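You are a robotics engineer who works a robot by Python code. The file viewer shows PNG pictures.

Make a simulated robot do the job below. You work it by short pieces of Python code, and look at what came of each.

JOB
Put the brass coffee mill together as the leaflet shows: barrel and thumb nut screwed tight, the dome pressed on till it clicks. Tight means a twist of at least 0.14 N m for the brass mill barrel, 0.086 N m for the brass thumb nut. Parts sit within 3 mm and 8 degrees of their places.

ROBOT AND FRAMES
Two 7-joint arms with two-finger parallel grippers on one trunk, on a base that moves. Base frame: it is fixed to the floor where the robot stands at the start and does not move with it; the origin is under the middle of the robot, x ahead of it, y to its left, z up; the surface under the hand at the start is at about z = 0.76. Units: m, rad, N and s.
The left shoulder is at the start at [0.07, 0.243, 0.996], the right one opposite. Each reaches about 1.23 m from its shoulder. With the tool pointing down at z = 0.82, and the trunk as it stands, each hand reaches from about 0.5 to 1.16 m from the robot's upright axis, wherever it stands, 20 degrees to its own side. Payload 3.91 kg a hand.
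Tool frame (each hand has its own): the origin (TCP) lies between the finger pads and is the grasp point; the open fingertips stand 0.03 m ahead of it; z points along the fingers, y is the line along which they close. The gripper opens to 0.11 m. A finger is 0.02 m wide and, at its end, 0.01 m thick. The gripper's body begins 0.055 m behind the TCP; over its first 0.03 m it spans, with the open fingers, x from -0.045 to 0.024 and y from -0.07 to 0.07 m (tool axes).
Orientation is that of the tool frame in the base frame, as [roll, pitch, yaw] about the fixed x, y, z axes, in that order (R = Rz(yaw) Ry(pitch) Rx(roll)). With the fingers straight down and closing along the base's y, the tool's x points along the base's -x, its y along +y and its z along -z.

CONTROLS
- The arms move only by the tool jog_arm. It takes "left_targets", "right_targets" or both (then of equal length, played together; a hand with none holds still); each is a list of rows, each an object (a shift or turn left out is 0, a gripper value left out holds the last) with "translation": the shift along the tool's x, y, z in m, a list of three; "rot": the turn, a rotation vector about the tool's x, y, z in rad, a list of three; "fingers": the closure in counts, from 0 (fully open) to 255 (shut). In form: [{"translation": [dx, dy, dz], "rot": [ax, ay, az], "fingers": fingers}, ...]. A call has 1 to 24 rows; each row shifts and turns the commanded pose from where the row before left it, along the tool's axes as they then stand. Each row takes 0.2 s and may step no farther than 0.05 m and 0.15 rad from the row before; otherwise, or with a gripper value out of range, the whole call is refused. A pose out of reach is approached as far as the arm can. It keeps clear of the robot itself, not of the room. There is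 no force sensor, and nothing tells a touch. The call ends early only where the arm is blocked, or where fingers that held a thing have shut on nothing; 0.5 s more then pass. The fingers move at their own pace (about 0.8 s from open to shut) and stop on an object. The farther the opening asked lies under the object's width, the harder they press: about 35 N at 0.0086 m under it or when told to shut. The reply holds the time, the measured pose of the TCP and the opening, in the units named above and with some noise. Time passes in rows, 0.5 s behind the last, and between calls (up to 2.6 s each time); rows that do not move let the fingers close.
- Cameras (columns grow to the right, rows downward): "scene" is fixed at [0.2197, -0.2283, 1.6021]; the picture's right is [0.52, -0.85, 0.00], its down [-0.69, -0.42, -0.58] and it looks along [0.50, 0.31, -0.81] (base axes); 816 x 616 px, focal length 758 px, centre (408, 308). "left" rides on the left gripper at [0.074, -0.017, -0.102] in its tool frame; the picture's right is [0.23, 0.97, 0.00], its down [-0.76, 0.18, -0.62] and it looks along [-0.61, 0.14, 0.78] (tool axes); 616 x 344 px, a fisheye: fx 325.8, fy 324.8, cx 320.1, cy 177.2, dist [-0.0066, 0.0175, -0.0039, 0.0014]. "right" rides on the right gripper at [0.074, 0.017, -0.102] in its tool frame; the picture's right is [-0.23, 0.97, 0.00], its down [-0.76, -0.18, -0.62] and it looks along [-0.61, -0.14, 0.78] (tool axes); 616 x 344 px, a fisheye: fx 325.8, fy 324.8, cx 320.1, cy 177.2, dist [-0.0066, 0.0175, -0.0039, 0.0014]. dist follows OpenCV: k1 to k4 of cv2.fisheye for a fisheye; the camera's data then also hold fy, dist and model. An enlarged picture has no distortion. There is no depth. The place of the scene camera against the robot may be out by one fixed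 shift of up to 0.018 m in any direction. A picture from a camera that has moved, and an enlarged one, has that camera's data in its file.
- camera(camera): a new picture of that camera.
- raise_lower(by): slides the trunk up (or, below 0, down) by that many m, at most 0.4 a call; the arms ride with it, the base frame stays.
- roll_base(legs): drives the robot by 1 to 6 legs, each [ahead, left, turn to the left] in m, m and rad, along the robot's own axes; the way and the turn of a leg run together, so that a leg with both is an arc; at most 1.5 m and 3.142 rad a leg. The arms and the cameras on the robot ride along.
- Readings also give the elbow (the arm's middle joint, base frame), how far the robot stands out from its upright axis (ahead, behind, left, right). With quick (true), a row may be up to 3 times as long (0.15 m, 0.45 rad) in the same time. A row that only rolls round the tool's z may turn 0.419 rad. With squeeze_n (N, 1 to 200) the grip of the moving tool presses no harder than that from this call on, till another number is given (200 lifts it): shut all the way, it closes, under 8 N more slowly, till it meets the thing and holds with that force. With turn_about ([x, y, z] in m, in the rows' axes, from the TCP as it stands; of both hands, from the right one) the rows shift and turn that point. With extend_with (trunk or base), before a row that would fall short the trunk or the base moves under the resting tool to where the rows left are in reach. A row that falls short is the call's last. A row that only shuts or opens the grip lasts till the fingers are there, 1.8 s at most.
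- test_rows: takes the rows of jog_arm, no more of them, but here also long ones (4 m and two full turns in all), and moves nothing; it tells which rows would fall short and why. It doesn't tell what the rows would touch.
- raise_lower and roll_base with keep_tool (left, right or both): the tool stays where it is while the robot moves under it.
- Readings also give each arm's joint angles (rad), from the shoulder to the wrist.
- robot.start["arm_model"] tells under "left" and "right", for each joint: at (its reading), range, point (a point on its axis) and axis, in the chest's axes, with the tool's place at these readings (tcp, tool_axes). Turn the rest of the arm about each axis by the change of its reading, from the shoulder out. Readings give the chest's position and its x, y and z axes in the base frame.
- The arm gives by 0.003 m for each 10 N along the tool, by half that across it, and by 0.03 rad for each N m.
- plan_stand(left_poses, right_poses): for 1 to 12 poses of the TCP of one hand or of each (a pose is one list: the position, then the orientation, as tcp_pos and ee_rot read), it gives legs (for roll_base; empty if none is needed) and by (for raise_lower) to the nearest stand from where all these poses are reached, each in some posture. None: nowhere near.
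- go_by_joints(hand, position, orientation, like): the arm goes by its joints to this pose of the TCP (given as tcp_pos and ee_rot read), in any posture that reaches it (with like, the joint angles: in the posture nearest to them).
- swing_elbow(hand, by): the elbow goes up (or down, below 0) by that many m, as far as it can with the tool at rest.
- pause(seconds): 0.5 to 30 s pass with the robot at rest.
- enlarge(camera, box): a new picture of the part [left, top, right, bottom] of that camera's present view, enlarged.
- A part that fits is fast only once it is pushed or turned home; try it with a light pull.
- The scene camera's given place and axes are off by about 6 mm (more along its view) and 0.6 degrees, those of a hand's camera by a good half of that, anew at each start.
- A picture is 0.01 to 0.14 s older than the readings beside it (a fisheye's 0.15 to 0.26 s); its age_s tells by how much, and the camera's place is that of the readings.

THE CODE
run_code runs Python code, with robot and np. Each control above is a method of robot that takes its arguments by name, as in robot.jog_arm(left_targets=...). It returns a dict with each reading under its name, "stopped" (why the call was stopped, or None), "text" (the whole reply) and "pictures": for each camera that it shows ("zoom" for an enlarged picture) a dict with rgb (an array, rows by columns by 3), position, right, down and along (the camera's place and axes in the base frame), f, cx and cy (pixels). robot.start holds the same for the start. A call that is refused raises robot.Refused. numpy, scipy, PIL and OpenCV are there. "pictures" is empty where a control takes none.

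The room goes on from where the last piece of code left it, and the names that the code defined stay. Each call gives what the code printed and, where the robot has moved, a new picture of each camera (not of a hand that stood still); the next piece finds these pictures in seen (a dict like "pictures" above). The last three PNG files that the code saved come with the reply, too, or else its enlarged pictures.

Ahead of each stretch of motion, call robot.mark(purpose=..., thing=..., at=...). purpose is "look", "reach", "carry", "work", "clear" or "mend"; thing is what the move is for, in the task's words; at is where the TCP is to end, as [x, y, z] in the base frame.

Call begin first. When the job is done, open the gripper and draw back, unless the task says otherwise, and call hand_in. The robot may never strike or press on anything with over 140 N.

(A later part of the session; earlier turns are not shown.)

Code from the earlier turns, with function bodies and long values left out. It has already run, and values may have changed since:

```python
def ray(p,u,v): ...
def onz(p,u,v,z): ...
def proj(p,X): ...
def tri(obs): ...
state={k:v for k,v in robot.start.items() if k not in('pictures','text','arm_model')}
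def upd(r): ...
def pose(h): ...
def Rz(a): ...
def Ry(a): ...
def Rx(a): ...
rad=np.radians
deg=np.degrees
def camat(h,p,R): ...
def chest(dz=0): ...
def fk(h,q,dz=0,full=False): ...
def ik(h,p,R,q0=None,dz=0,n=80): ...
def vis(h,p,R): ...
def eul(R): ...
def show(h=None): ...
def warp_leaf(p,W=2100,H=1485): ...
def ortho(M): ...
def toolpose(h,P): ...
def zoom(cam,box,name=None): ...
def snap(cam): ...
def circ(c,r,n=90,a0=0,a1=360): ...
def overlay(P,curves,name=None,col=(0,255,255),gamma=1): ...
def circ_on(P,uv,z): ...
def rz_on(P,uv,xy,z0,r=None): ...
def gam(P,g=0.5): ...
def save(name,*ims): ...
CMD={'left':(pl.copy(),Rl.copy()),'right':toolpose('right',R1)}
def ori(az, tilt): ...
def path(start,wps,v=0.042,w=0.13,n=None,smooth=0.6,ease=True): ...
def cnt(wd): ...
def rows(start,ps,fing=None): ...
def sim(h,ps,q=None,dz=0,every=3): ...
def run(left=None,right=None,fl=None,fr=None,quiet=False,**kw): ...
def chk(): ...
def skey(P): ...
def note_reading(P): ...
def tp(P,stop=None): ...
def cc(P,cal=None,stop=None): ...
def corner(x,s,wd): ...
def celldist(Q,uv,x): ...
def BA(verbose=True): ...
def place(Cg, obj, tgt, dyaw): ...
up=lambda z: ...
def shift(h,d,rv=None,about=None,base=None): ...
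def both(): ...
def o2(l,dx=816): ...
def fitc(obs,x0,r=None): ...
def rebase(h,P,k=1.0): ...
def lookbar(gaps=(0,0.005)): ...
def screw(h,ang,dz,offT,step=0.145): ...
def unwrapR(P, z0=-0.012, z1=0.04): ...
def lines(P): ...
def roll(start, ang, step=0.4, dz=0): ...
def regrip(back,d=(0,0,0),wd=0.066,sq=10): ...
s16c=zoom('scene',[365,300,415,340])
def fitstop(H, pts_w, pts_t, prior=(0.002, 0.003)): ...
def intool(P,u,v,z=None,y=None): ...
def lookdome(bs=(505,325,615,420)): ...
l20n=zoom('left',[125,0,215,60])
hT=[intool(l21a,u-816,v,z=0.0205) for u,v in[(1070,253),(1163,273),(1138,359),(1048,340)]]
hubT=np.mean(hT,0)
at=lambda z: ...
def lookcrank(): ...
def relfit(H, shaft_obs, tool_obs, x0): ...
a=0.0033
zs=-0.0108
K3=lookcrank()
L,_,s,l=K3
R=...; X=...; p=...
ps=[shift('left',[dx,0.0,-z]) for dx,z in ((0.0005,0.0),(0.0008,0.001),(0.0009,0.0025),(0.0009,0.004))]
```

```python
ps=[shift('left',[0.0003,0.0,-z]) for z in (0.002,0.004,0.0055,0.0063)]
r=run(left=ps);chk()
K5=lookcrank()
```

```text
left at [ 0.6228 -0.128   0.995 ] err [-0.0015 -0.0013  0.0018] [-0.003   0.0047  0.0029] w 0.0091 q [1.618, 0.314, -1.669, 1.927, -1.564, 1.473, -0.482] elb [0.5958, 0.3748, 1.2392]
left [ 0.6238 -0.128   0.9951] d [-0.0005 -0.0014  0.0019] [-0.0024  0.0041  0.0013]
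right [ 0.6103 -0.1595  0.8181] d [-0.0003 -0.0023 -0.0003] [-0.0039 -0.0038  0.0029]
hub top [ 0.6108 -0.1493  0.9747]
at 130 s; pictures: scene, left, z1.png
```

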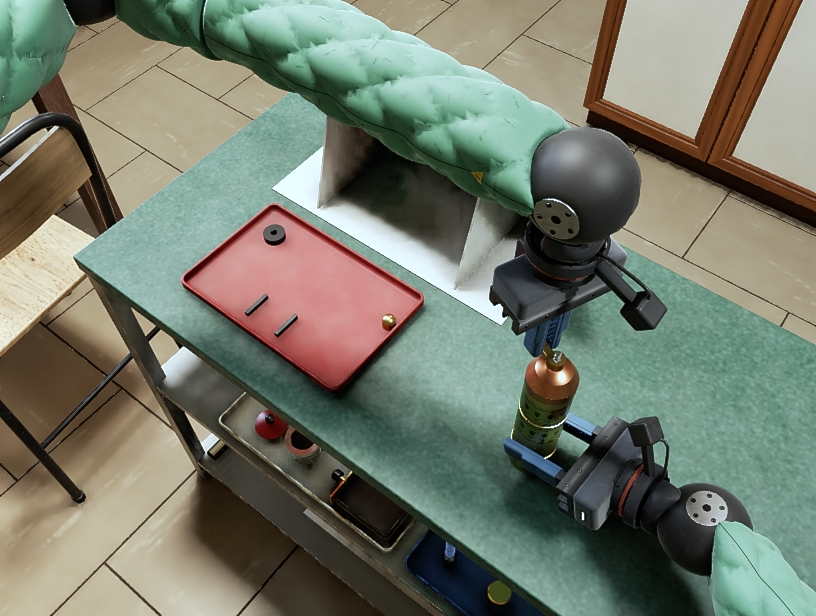

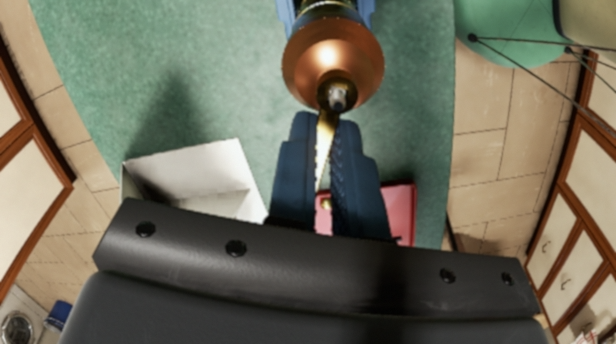

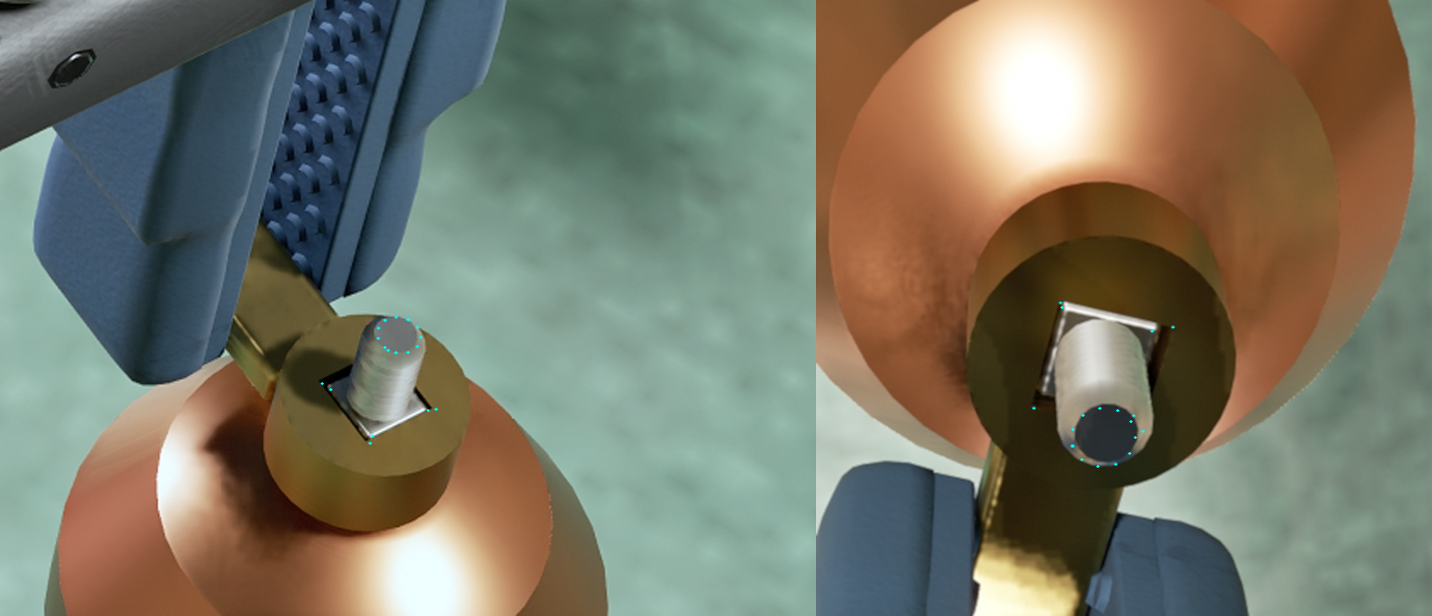

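```python
xn,e=fitc([(s16c,[(282,315),(504,312),(395,404),(310,372),(470,378)]),(l20n,[(419,330),(275,179),(360,222),(400,275),(215,200),(400,392)])],np.array([0.685,0.09,0.777,0.0095]));print(xn,e)
print(rz_on(s16c,[(291,425),(335,468),(395,485)],xn,0.764),rz_on(l20n,[(335,154),(410,188),(457,255),(463,318)],xn,0.764))
NUT=xn[:3].copy();Rn=ori(-95.7,0);gn=np.r_[NUT[:2],0.7955]
p,R=CMD['left']
robot.mark(purpose='clear',thing='crank',at=(p+up(0.06)).tolist())
r=run(left=[(p,R)],fl={0:cnt(0.036)},squeeze_n=200);chk()
robot.mark(purpose='reach',thing='brass thumb nut',at=gn.tolist())
ps=path(CMD['left'],[(p+up(0.075),R),(p+[0.025,0.10,0.065],ori(-108,0)),(gn+up(0.12),Rn),(gn+up(0.032),Rn)])
print(np.array([p for p,R in ps]))
r=run(left=ps);chk()
L22,R22=both();p,R=tp(L22)
l22a=zoom('left',[265,55,385,175]);s22a=zoom('scene',[345,275,435,345]);s22b=zoom('scene',[500,270,620,400])
cv=[circ(NUT,xn[3],30),np.array([p+R@corner(a,b,0.036) for a in(1,-1) for b in(1,-1)])]
save('z1.png',overlay(s22a,cv,gamma=0.7),overlay(l22a,cv,gamma=0.7));save('z2.png',s22b['rgb'])
```

```text
[0.681  0.0929 0.7737 0.0096] [-0.1  0.  -0.1 -0.3 -0.   0.2  0.2  0.  -0.1 -0.1  0.1]
(array([0.7618, 0.0096]), np.float64(0.00015881490361416804)) (array([0.7607, 0.0093]), np.float64(0.00015277448993262013))
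left at [ 0.6229 -0.1276  0.9921] err [-0.0014 -0.0009 -0.0011] [-0.0027  0.0034  0.0029] w 0.0359 q [1.614, 0.314, -1.67, 1.927, -1.566, 1.471, -0.482] elb [0.598, 0.3746, 1.2368]
left [ 0.6247 -0.1269  0.9926] d [ 0.0004 -0.0003 -0.0006] [-0.0013  0.0043  0.001 ]
right [ 0.6104 -0.1596  0.8181] d [-0.0002 -0.0024 -0.0003] [-0.0037 -0.0021  0.0031]
[[ 0.6243 -0.1266  1.0067]
 [ 0.6246 -0.1255  1.0349]
 [ 0.628  -0.1119  1.0606]
 [ 0.6365 -0.0781  1.063 ]
 [ 0.646  -0.0403  1.0561]
 [ 0.654  -0.0091  1.0355]
 [ 0.661   0.0174  1.0056]
 [ 0.6679  0.0434  0.9746]
 [ 0.6747  0.0689  0.9434]
 [ 0.6797  0.0877  0.9096]
 [ 0.681   0.0926  0.8705]
 [ 0.681   0.0929  0.841 ]
 [ 0.681   0.0929  0.8275]]
left at [0.678  0.0913 0.8277] err [-0.003  -0.0016  0.0002] [ 0.0031  0.0013 -0.0007] w 0.0359 q [1.463, 0.668, -1.815, 1.948, -1.777, 1.316, -0.354] elb [0.5122, 0.5514, 1.1589]
left [0.6788 0.0923 0.8249] d [-0.0023 -0.0005 -0.0026] [ 0.0028  0.0035 -0.0025]
right [ 0.6104 -0.1597  0.8181] d [-0.0002 -0.0025 -0.0003] [-0.0047 -0.0019  0.0031]
at 134 s; pictures: scene, left, z1.png, z2.png
```

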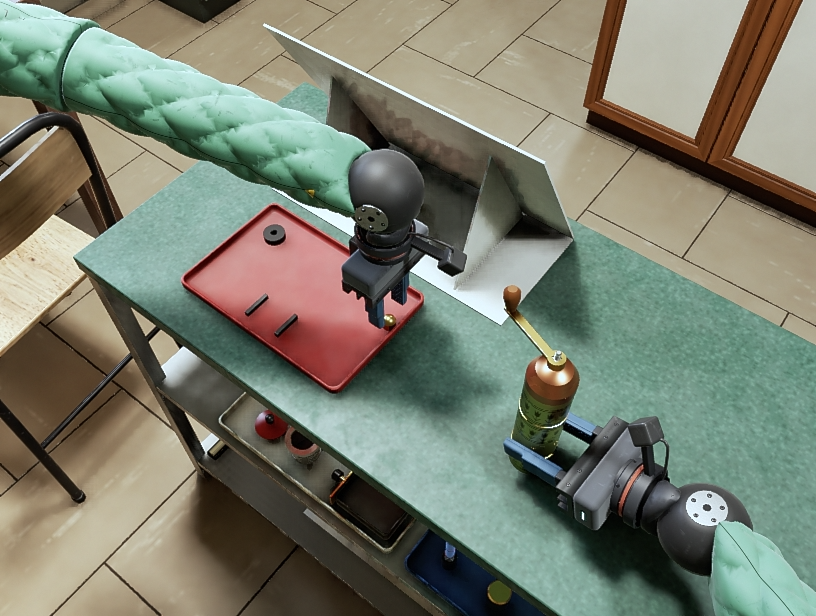

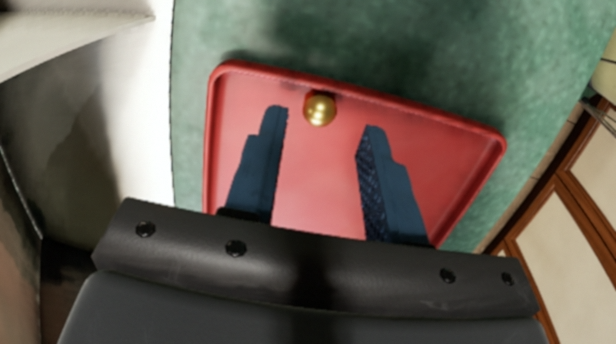

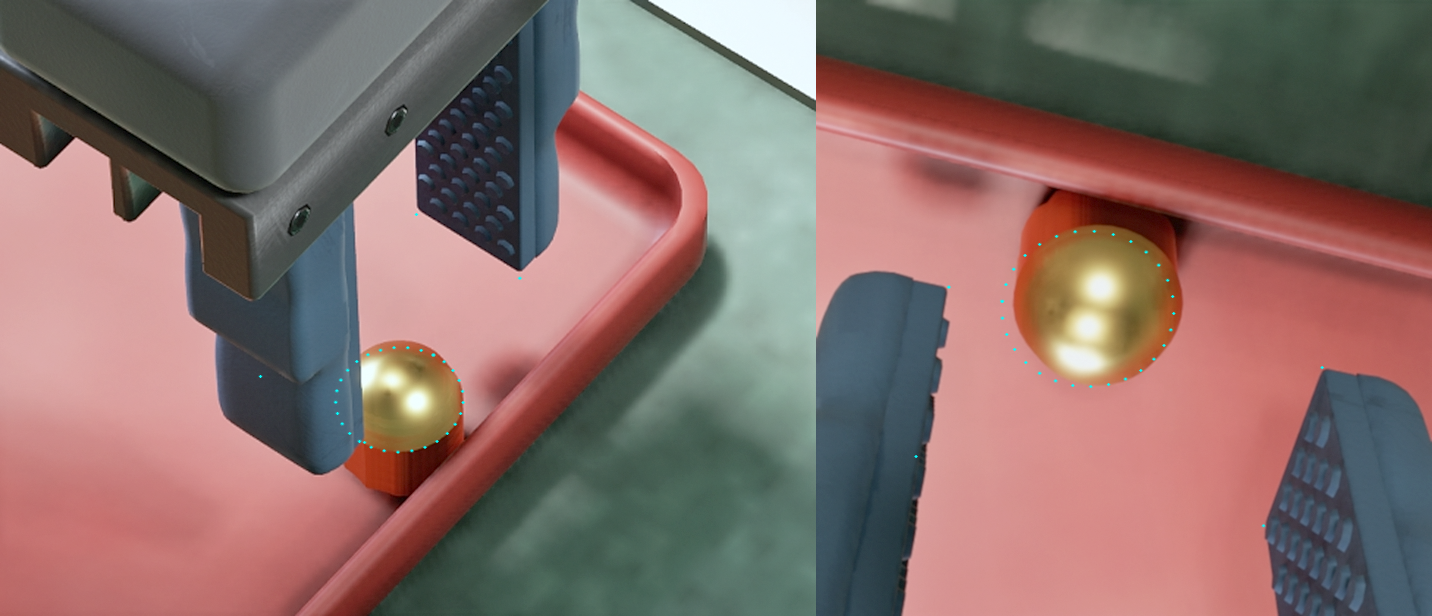

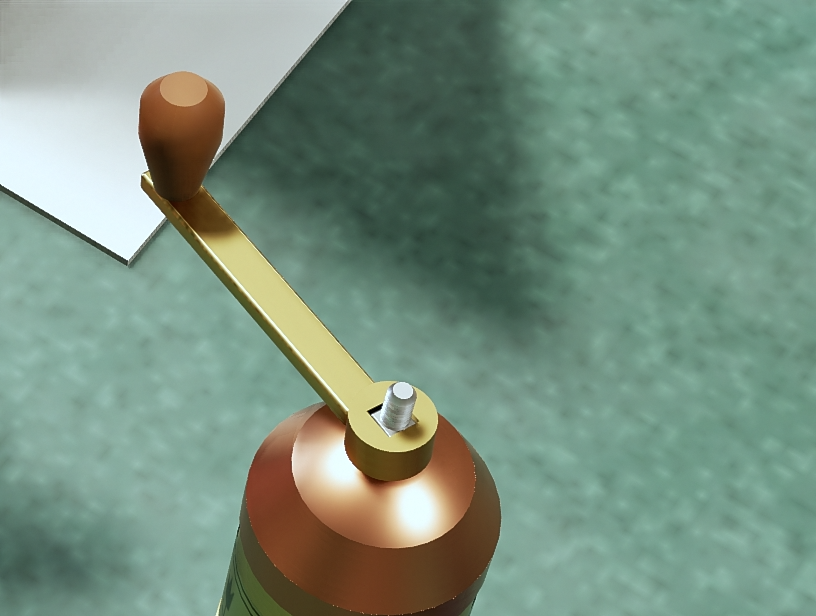

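```python
uvn=proj(cc(l22a),fitc([(l22a,o2([(1014,298),(1182,300),(1098,225),(1035,250),(1160,248)]))],np.r_[NUT,0.0096],r=0.0094)[0])[0];print(uvn)
p,R=fitstop(L22,[(l22a,*uvn,NUT)],[(s22a,521,272,corner(1,-1,0.036)),(s22a,418,209,corner(-1,-1,0.036))])
print('rim',[Rn.T@(onz(cc(l22a),u-816,v,0.771)-NUT) for u,v in[(1055,186),(1190,220),(830,135),(1420,275)]])
rebase('left',L22,0.85)
gn=np.r_[NUT[:2],0.7945]-Rn[:,0]*0.0004
ps=path(CMD['left'],[(gn+up(0.016),Rn),(gn,Rn)],n=5,smooth=0)
r=run(left=ps);chk()
L23,R23=both();p,R=tp(L23)
l23a=zoom('left',[265,75,385,195]);s23a=zoom('scene',[345,285,435,355])
cv=[circ(NUT,xn[3],30),np.array([p+R@corner(a,b,0.036) for a in(1,-1) for b in(1,-1)])]
save('z1.png',overlay(s23a,cv,gamma=0.7),overlay(l23a,cv,gamma=0.7))
```

```text
[282.1474 303.4132]
true [0.6794 0.0923 0.8264] vs read [0.001  0.0005 0.0001] vs cmd [-0.0017 -0.0006 -0.0011] [ 0.004   0.0025 -0.0023] res mm [-0.1  0.5 -0.1 -0.1 -0.2 -0.2]
rim [array([ 0.0116, -0.0074,  0.0027]), array([0.0112, 0.0078, 0.0027]), array([ 0.0117, -0.0316,  0.0027]), array([0.0108, 0.0345, 0.0027])]
left at [0.6797 0.0922 0.7957] err [-0.0014 -0.0011  0.0012] [-0.0022 -0.0014 -0.0027] w 0.0359 q [1.424, 0.66, -1.827, 1.922, -1.817, 1.285, -0.358] elb [0.5148, 0.5457, 1.1413]
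left [0.68   0.0914 0.7944] d [-0.001  -0.0019 -0.0001] [-0.0013 -0.0021 -0.0025]
right [ 0.6104 -0.1596  0.8182] d [-0.0002 -0.0025 -0.0003] [-0.0044 -0.002   0.003 ]
at 135 s; pictures: scene, left, z1.png
```

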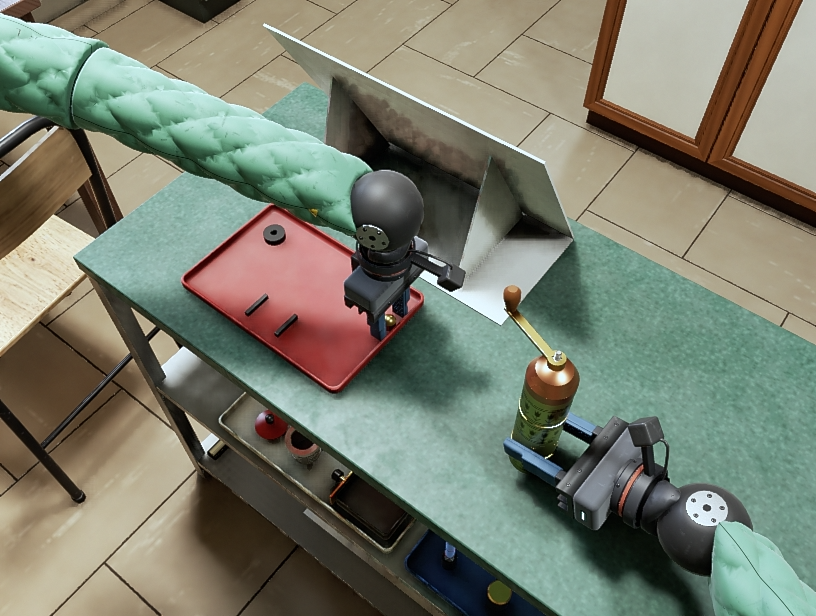

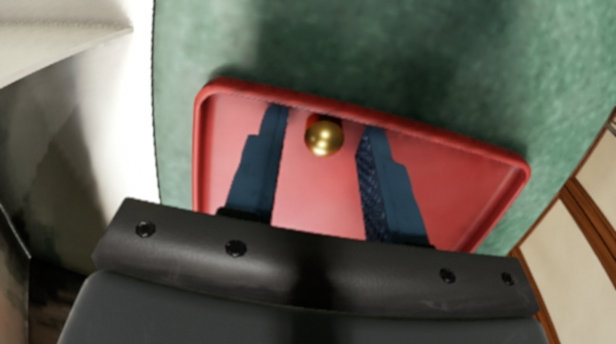

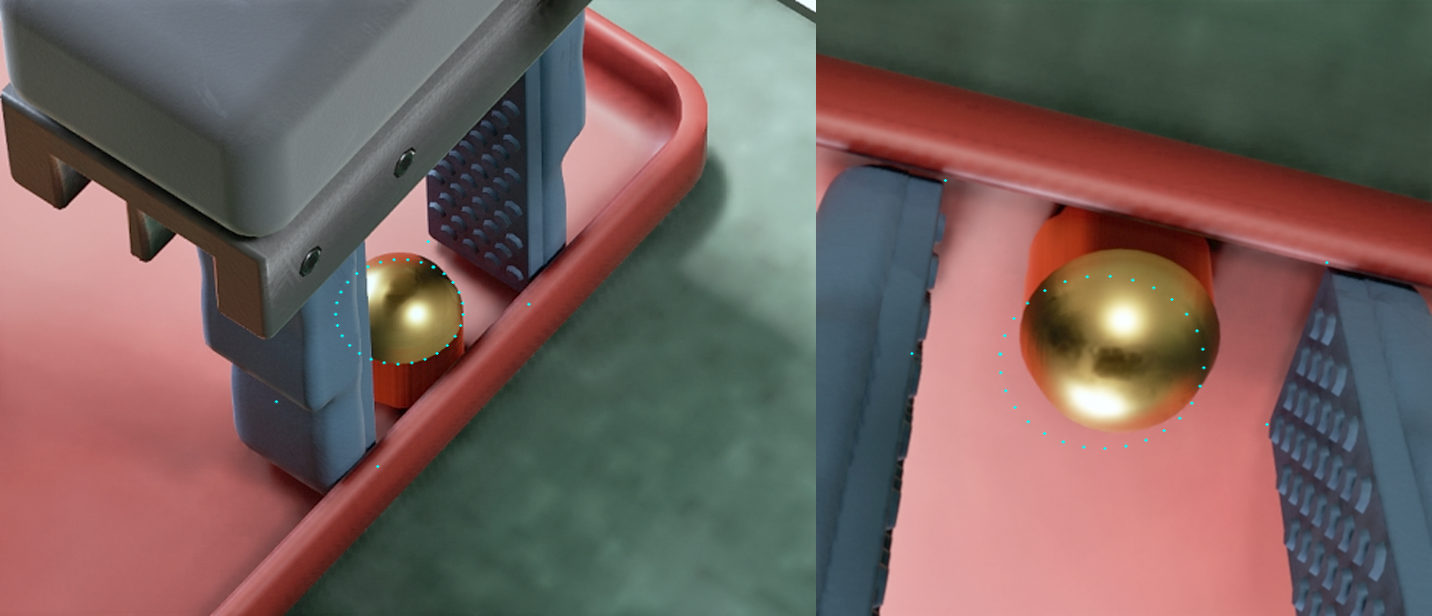

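```python
uvn=proj(cc(l23a),fitc([(l23a,o2([(1020,335),(1220,335),(1120,249),(1045,277),(1195,277)]))],np.r_[NUT,0.0096],r=0.0094)[0])[0];print(uvn)
p,R=fitstop(L23,[(l23a,*uvn,NUT)],[(s23a,429,233,corner(-1,-1,0.036))])
nt=R.T@(NUT-p);print(nt)
dz=float(np.clip(0.0205-nt[2],-0.0015,0));print(dz)
c=shift('left',[0,0,dz])
r=run(left=[c,c],fl={1:255},squeeze_n=20);chk()
L24,R24=both();p,R=tp(L24)
l24a=zoom('left',[265,75,385,195]);s24a=zoom('scene',[345,285,435,355])
cv=[circ(NUT,xn[3],30),np.array([p+R@corner(a,b,state['left_width']) for a in(1,-1) for b in(1,-1)])]
save('z1.png',overlay(s24a,cv,gamma=0.7),overlay(l24a,cv,gamma=0.7))
```

```text
[303.8229 337.5677]
true [0.6811 0.0931 0.7963] vs read [0.0012 0.0013 0.0013] vs cmd [-0.     -0.0002  0.0018] [-0.0027 -0.0006 -0.0041] res mm [-0.4  1.  -0.6 -0.8]
[0.0002 0.     0.0226]
-0.0015
left at [0.6797 0.0927 0.7953] err [-0.0014 -0.0006  0.0023] [0.0002 0.0016 0.0043] w 0.0176 q [1.421, 0.66, -1.826, 1.918, -1.815, 1.286, -0.354] elb [0.5143, 0.5443, 1.1385]
left [0.6795 0.0914 0.7934] d [-0.0016 -0.0019  0.0004] [-0.0026  0.0026  0.0061]
right [ 0.6103 -0.1597  0.8181] d [-0.0003 -0.0025 -0.0003] [-0.0046 -0.0021  0.0029]
at 137 s; pictures: scene, left, z1.png
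```

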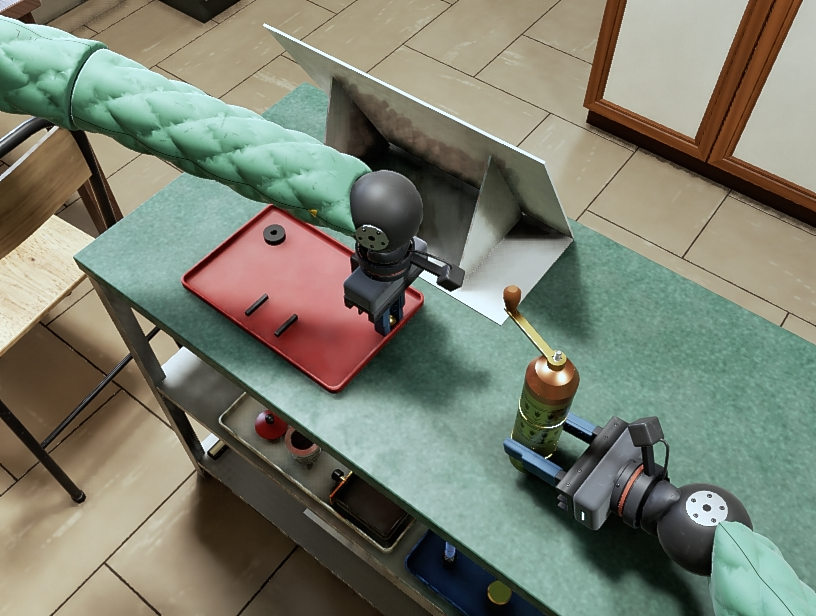

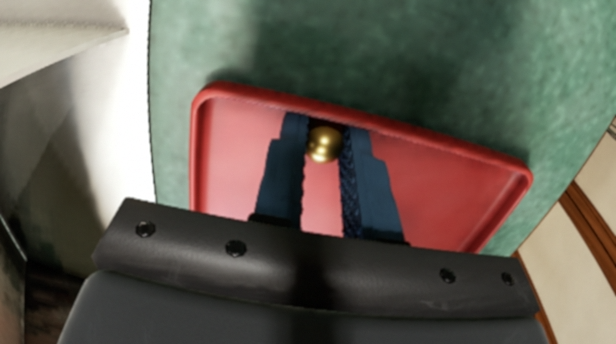

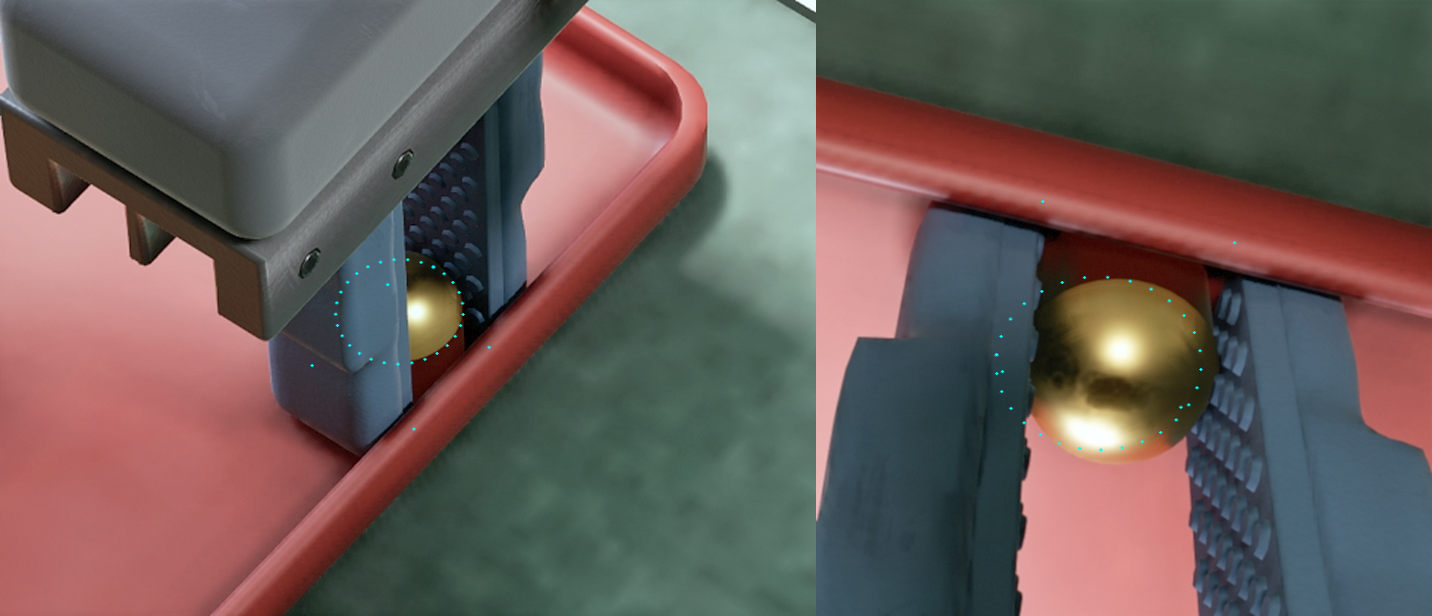

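```python
CG=CMD['left'];Rn2=ori(45,0)
TIP=onz(cc(s22b),403,390,0.9850);print(TIP)
nutT=np.array([-0.0013,0,0.0215])
at=lambda z:(np.r_[TIP[:2]-(Rn2@nutT)[:2],z],Rn2)
robot.mark(purpose='carry',thing='brass thumb nut',at=at(1.012)[0].tolist())
ps=path(CG,[(CG[0]+[0,0.003,0.05],Rn),(np.array([0.615,-0.01,1.07]),ori(5,0)),at(1.07),at(1.026)])
print(np.array([np.r_[p,deg(np.arctan2(R[1,0],R[0,0]))] for p,R in ps]))
r=run(left=ps);chk()
def looknut(bs=(515,320,605,388)):
    L,R_=both();p,R=tp(L)
    l=zoom('left',[265,60,385,180]);s=zoom('scene',bs);n=p+R@nutT;print('nut rim',n)
    cv=[circ(n,0.0096,30),circ(TIP,0.002,12),circ(TIP-up(0.0103),0.0095,30),np.array([p+R@corner(a,b,state['left_width']) for a in(1,-1) for b in(1,-1)])]
    save('z1.png',overlay(s,cv,gamma=0.7),overlay(l,cv,gamma=0.7));save('z2.png',gam(s,0.7),gam(l,0.7))
    return L,R_,s,l
N1=looknut()
```

```text
[ 0.6115 -0.1492  0.985 ]
[[  0.681    0.0939   0.8058 -95.565 ]
 [  0.6803   0.0942   0.8311 -94.5297]
 [  0.6772   0.0899   0.8552 -89.7703]
 [  0.6727   0.0827   0.8719 -82.8599]
 [  0.668    0.0752   0.888  -75.7409]
 [  0.6633   0.0677   0.904  -68.6193]
 [  0.6586   0.0602   0.9201 -61.4978]
 [  0.654    0.0527   0.9362 -54.3762]
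 [  0.6493   0.0451   0.9522 -47.2547]
 [  0.6446   0.0376   0.9683 -40.1331]
 [  0.6399   0.0301   0.9843 -33.0116]
 [  0.6353   0.0226   1.0004 -25.89  ]
 [  0.6306   0.0151   1.0164 -18.7685]
 [  0.6259   0.0076   1.0325 -11.6469]
 [  0.6213  -0.       1.0485  -4.5254]
 [  0.6171  -0.0095   1.0627   2.5962]
 [  0.6149  -0.0271   1.0692   9.7178]
 [  0.6142  -0.0509   1.07    16.8393]
 [  0.6138  -0.0755   1.07    23.9609]
 [  0.6133  -0.1001   1.07    31.0814]
 [  0.6128  -0.1243   1.0693  38.0784]
 [  0.6125  -0.1426   1.059   43.3723]
 [  0.6124  -0.1475   1.038   44.7761]
 [  0.6124  -0.1482   1.026   45.    ]]
left at [ 0.6133 -0.1482  1.026 ] err [ 0.0009  0.     -0.    ] [ 0.0017 -0.0025  0.0006] w 0.0176 q [1.646, 0.278, -1.634, 1.922, -1.529, 1.504, 2.428] elb [0.5994, 0.3565, 1.2501]
left [ 0.6127 -0.1484  1.026 ] d [ 0.0003 -0.0001 -0.    ] [ 0.002  -0.0024 -0.0014]
right [ 0.6104 -0.1597  0.8181] d [-0.0001 -0.0025 -0.0003] [-0.0028 -0.0021  0.0028]
nut rim [ 0.6121 -0.1492  1.0045]
at 142 s; pictures: scene, left, z1.png, z2.png
```

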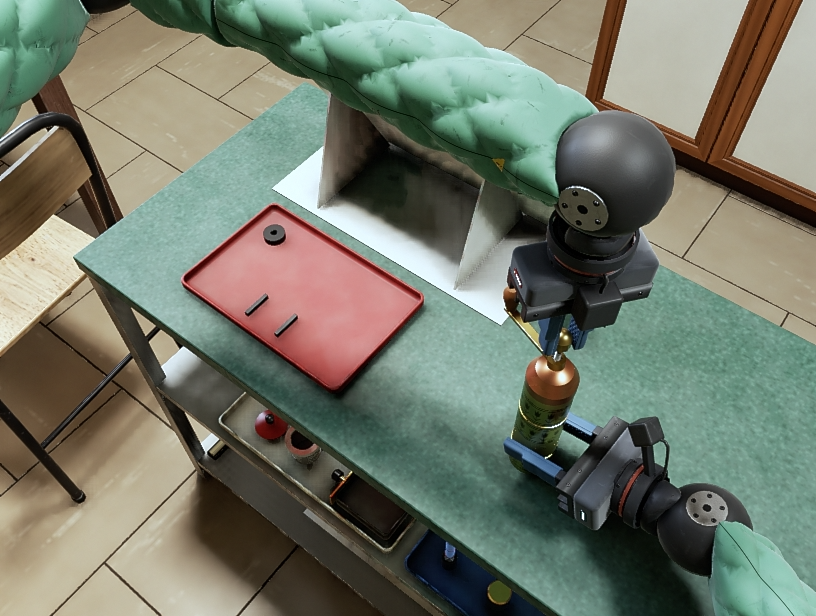

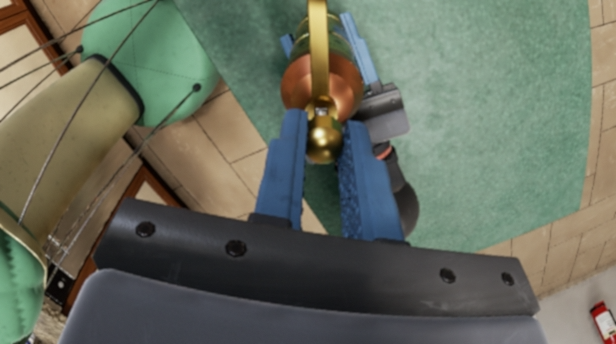

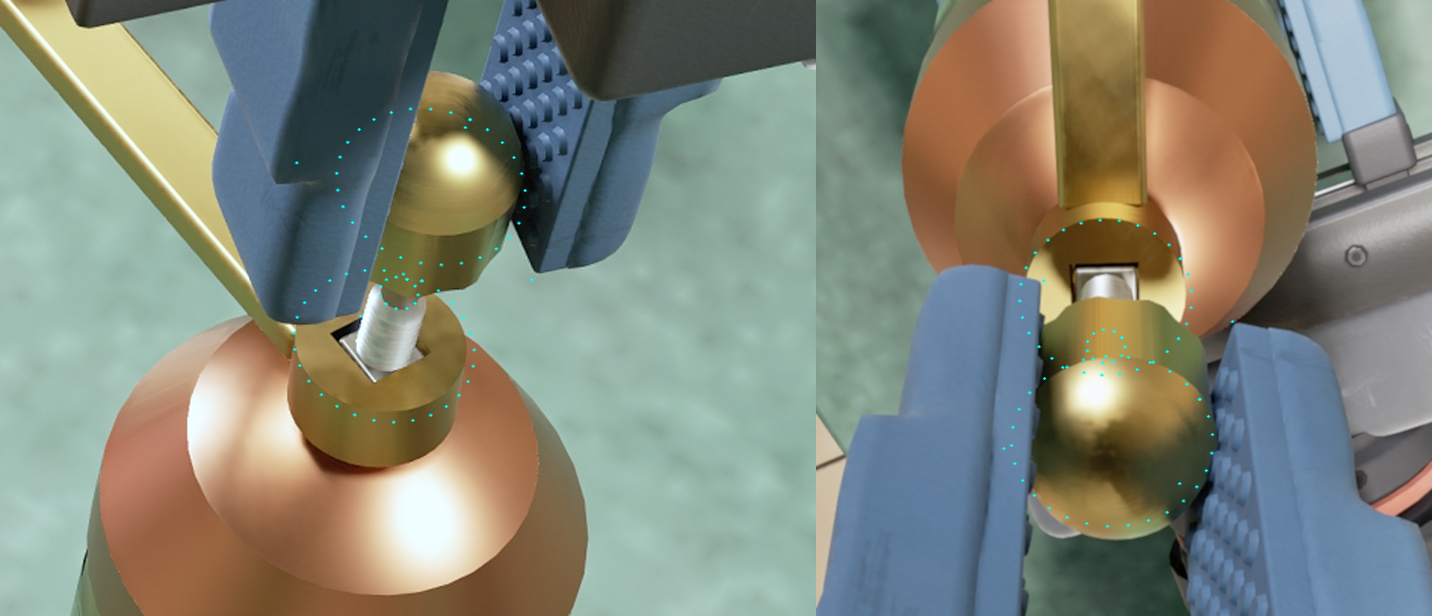

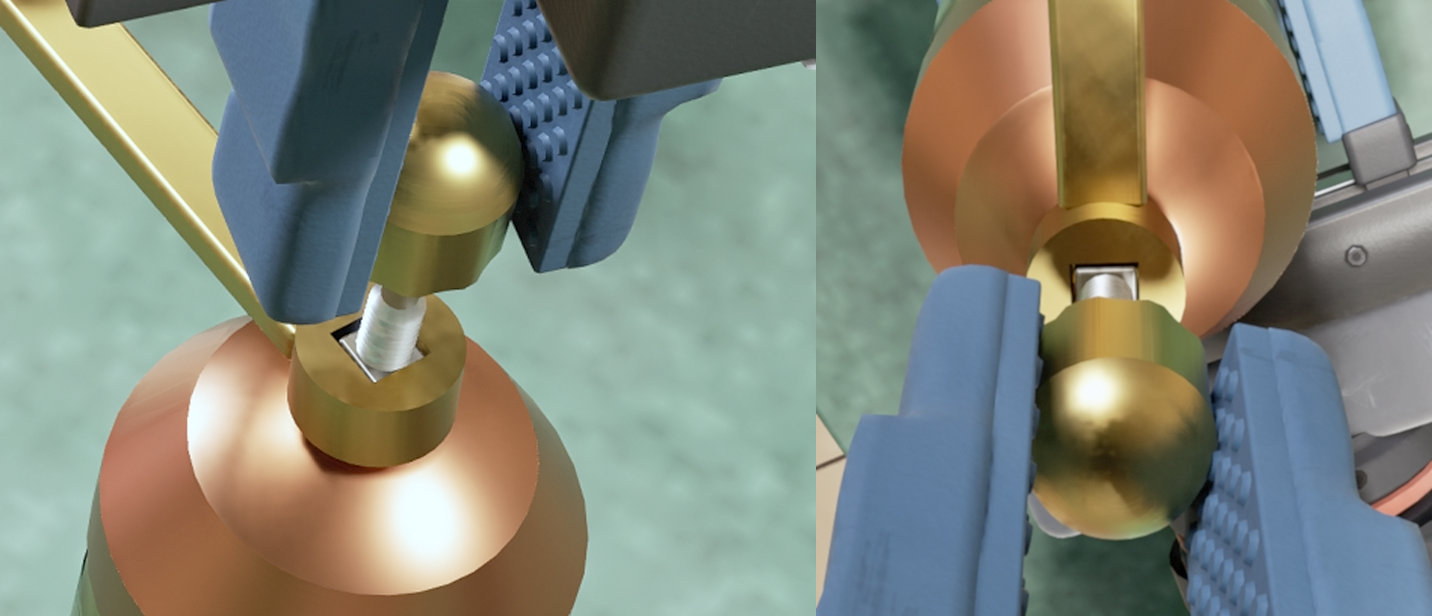

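```python
L,_,s,l=N1
X,p,R=relfit(L,[(s,340,342,(-a,-a,zs)),(s,376,381,(a,-a,zs)),(s,401,292,(0,0,0)),(l,1079-816,268,(-a,-a,zs)),(l,1136-816,267,(-a,a,zs))],
  [(s,536,274,corner(-1,1,0.0176))],np.r_[TIP,rad(-120)])
xc,e=fitc([(s,[(386,229),(420,235),(470,231),(505,211),(523,175)]),(l,o2([(1120,357),(1060,375),(1180,377),(1214,435),(1040,398)]))],np.r_[p+R@nutT,0.0092]);print(xc,e,R.T@(xc[:3]-p))
xh,e=fitc([(s,[(292,350),(320,394),(380,411),(440,392),(467,340)]),(l,o2([(1105,219),(1027,275),(1186,290),(1160,240),(1050,240)]))],np.r_[TIP-up(0.01),0.009]);print(xh,e)
print(rz_on(s,[(413,297),(468,289),(373,280)],xc,0.99),rz_on(l,o2([(1085,299),(1120,297),(1160,305)]),xc,0.99))
print('to go',X[:3]-xc[:3])
```

```text
res [ 0.2 -0.5  0.1  0.3 -0.   0.1 -0.3 -0.1  0.  -0.1 -0.3  0. ]
tip [ 0.6116 -0.1494  0.9849] yaw -120.13643023621823 hand yaw 44.992828321773075 z [ 0.0021  0.0023 -1.    ] vs read [ 0.     -0.0001  0.001 ]
[ 0.6132 -0.1486  1.0065  0.0089] [ 0.6 -0.  -0.3 -0.2  0.2  0.  -0.  -0.   0.1 -0.3] [-0.0001  0.0003  0.0205]
[ 0.6114 -0.1487  0.9753  0.009 ] [ 0.5  0.6 -0.1 -0.5  0.2 -0.1 -0.4  0.2 -0.  -0.4]
(array([0.9967, 0.0097]), np.float64(0.0002299365210719495)) (array([0.9967, 0.01  ]), np.float64(0.00019342860565646665))
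to go [-0.0016 -0.0008 -0.0216]
at 142 s; pictures: none, as the robot has not moved
```

```python
nutT=np.array([-0.0004,0.0001,0.0207])
ps=[shift('left',[-0.0013,-0.0005,-z]) for z in (0.002,0.006,0.010,0.0125,0.0145,0.0165)]
r=run(left=ps);chk()
N2=looknut()
```

```text
left at [ 0.6121 -0.149   1.0106] err [ 0.001  -0.0003  0.0011] [ 0.001  -0.0018 -0.0004] w 0.0176 q [1.628, 0.276, -1.648, 1.923, -1.55, 1.491, 2.431] elb [0.6017, 0.3516, 1.2441]
left [ 0.611  -0.1484  1.0099] d [-0.0001  0.0003  0.0004] [ 0.0008 -0.0005 -0.0011]
right [ 0.6104 -0.1595  0.8182] d [-0.0001 -0.0023 -0.0002] [-0.0039 -0.0013  0.0027]
nut rim [ 0.6114 -0.149   0.9896]
at 144 s; pictures: scene, left, z1.png, z2.png
```

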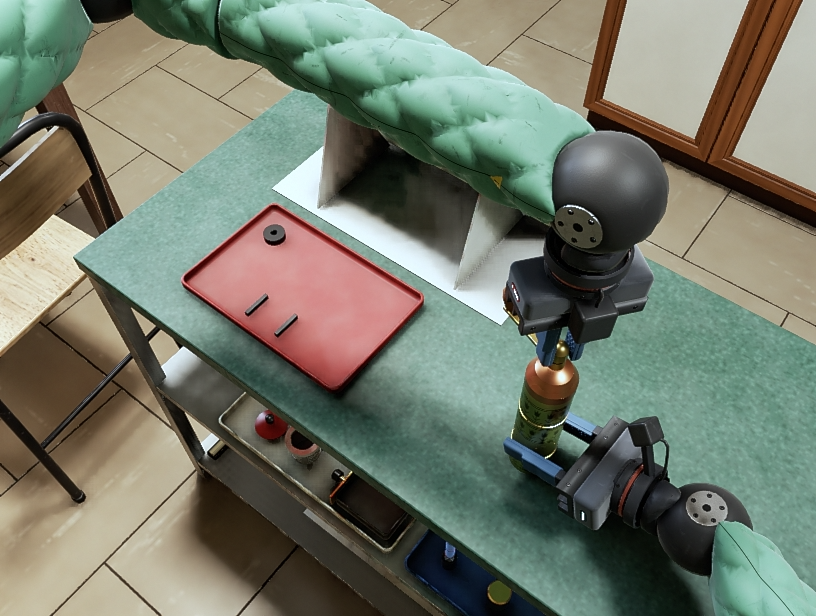

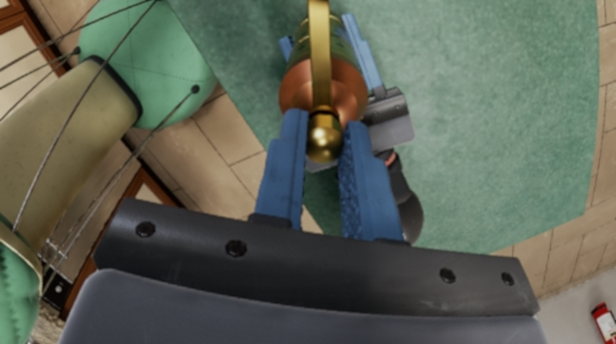

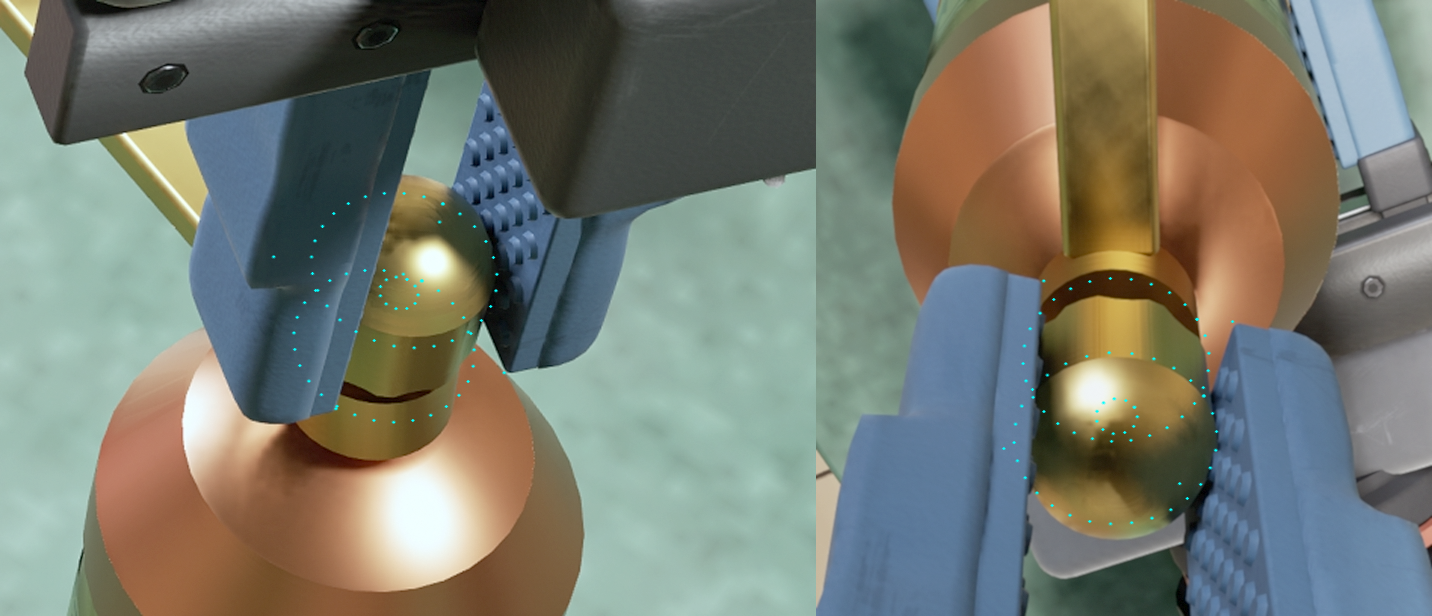

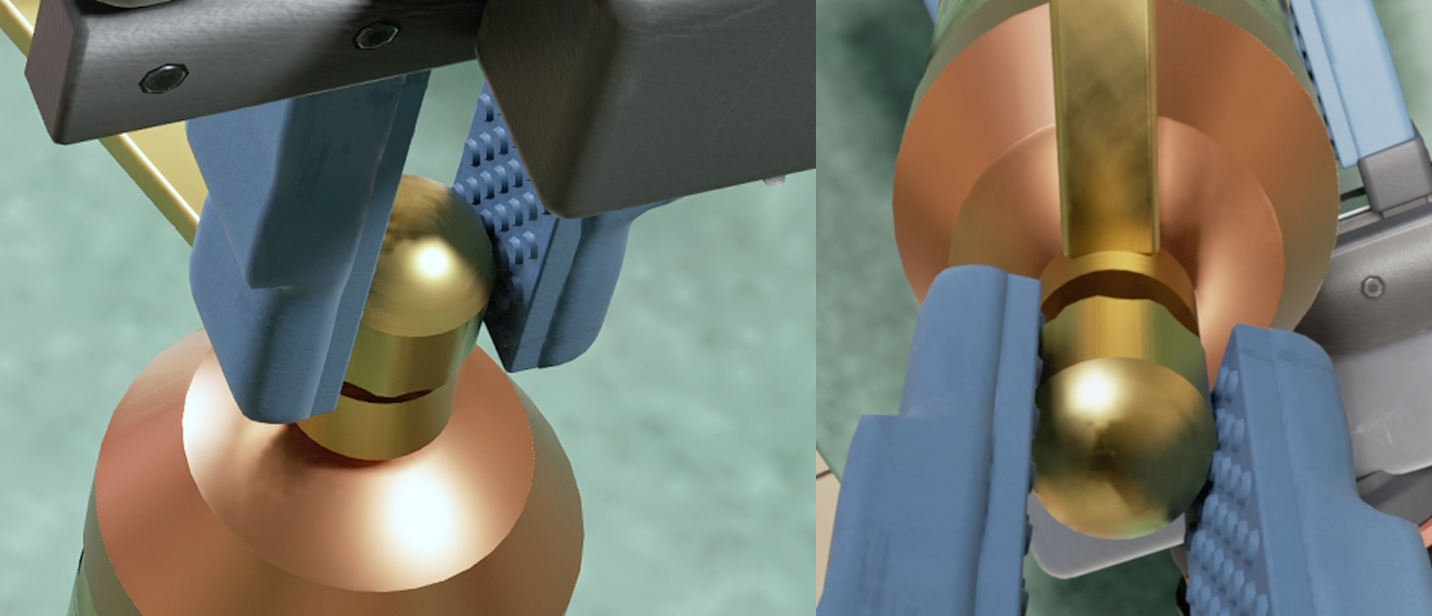

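```python
robot.mark(purpose='work',thing='brass thumb nut',at=(CMD['left'][0]-up(0.003)).tolist())
c=shift('left',[-0.0002,-0.0002,-0.0015])
ps=[c]+roll(c,180,0.25,-0.0008)
r=run(left=ps);chk()
N3=looknut()
```

```text
left at [ 0.6105 -0.1494  1.0083] err [-0.0004 -0.0005  0.0011] [-0.001   0.0018 -0.0008] w 0.0176 q [1.607, 0.278, -1.628, 1.923, -1.562, 1.511, -0.712] elb [0.6008, 0.3555, 1.2327]
left [ 0.612  -0.1484  1.0094] d [0.0012 0.0006 0.0022] [-0.0022  0.0016 -0.0001]
right [ 0.6104 -0.1596  0.8182] d [-0.0002 -0.0024 -0.0002] [-0.0052 -0.0014  0.0022]
nut rim [ 0.6115 -0.1486  0.9881]
at 147 s; pictures: scene, left, z1.png, z2.png
```

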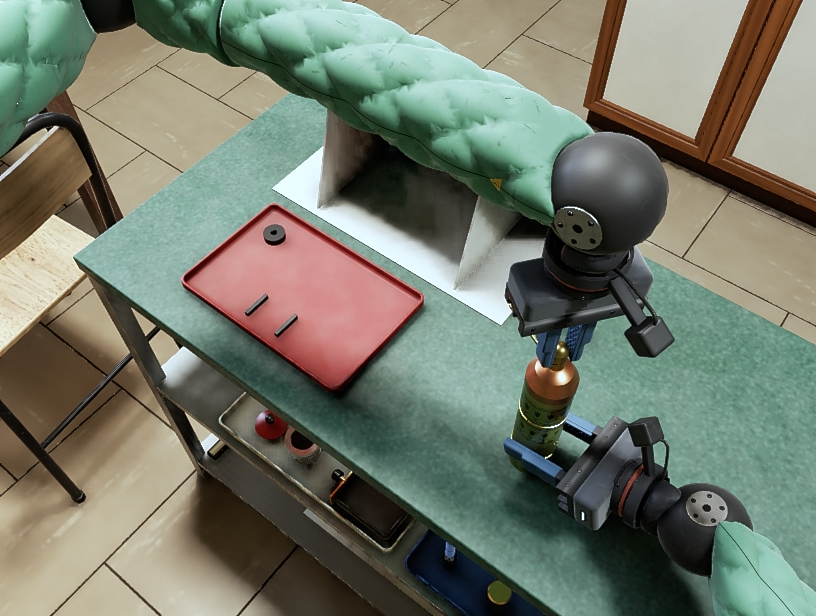

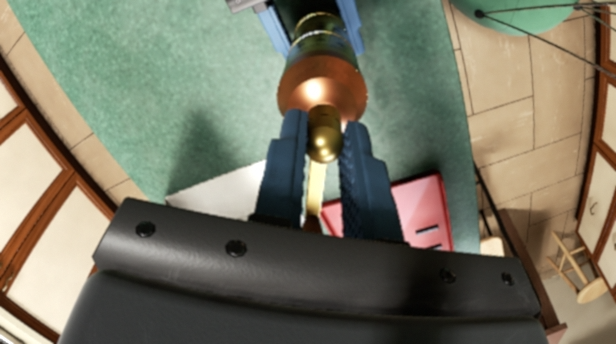

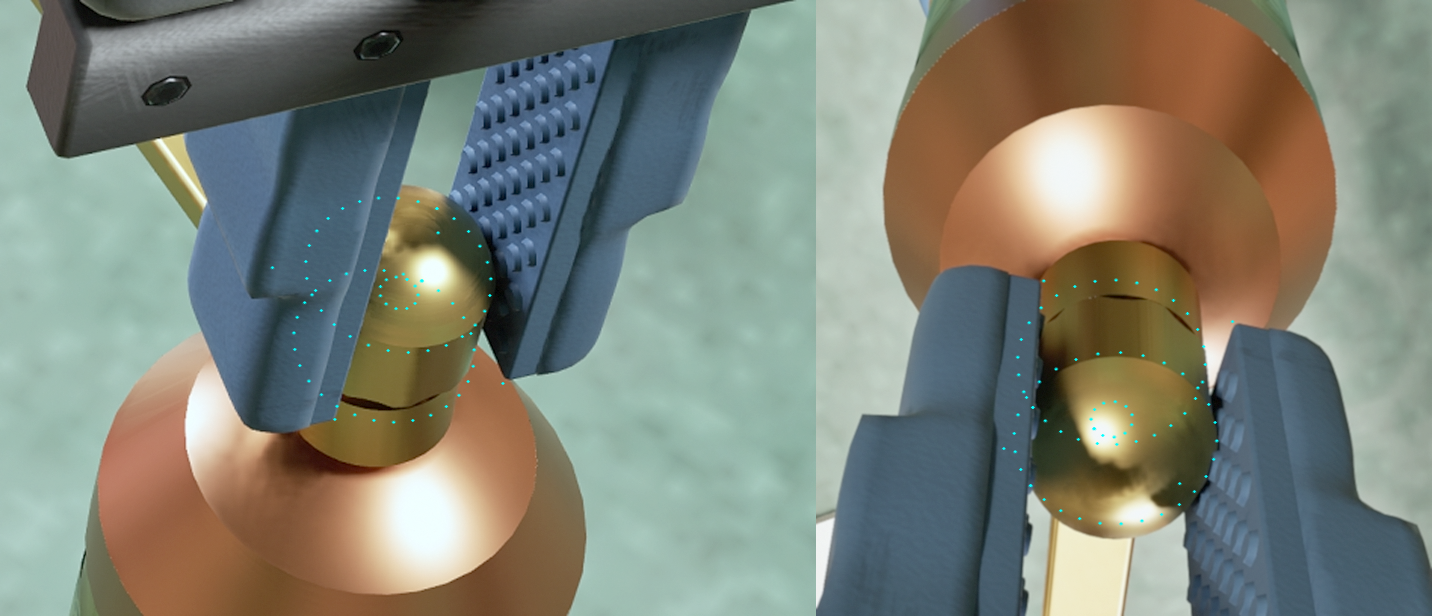

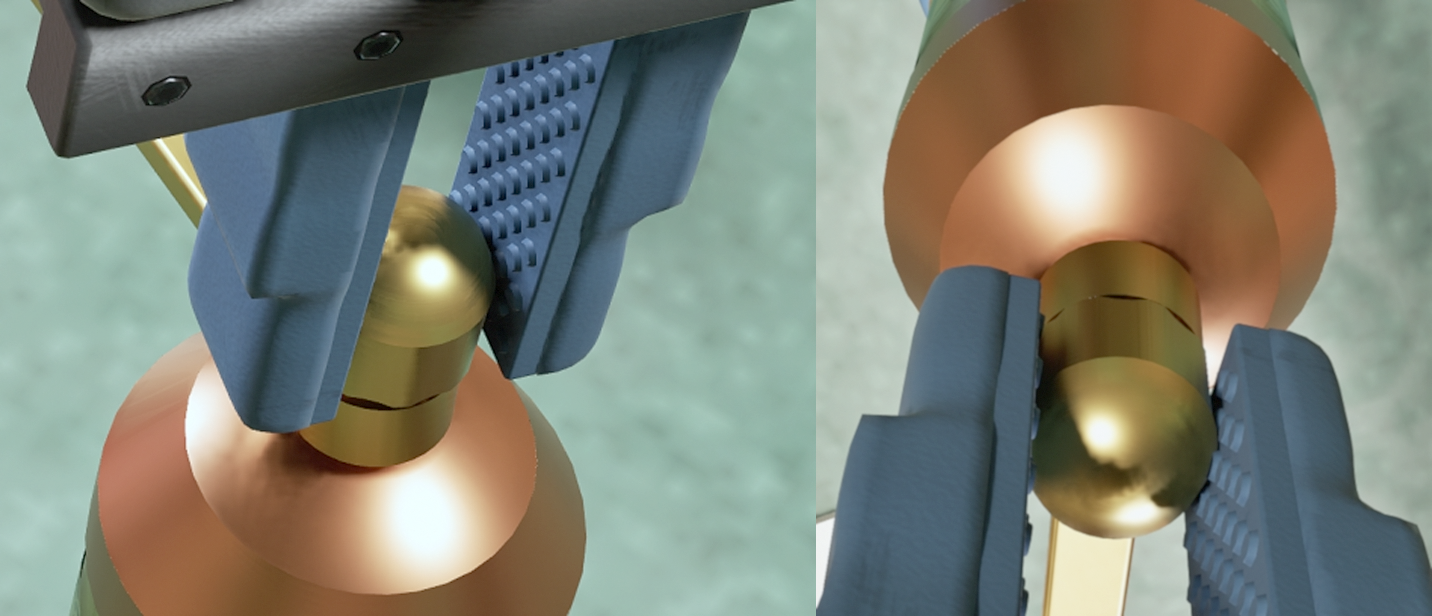

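```python
r=run(left=roll(CMD['left'],120,0.25,-0.0005));chk()
N4=looknut()
s=zoom('scene',[470,260,650,400],'z3.png')
```

```text
left at [ 0.6104 -0.1494  1.008 ] err [-0.0005 -0.0005  0.0013] [-0.007   0.0029 -0.0016] w 0.0176 q [1.614, 0.279, -1.628, 1.923, -1.552, 1.504, -2.81] elb [0.6017, 0.3581, 1.2339]
left [ 0.6114 -0.149   1.0075] d [ 0.0005 -0.      0.0008] [-0.0035  0.0067 -0.0016]
right [ 0.6094 -0.1602  0.8188] d [-0.0011 -0.003   0.0003] [-0.0068  0.0012 -0.0014]
nut rim [ 0.611  -0.1497  0.9871]
at 150 s; pictures: scene, left, z1.png, z2.png, z3.png
```

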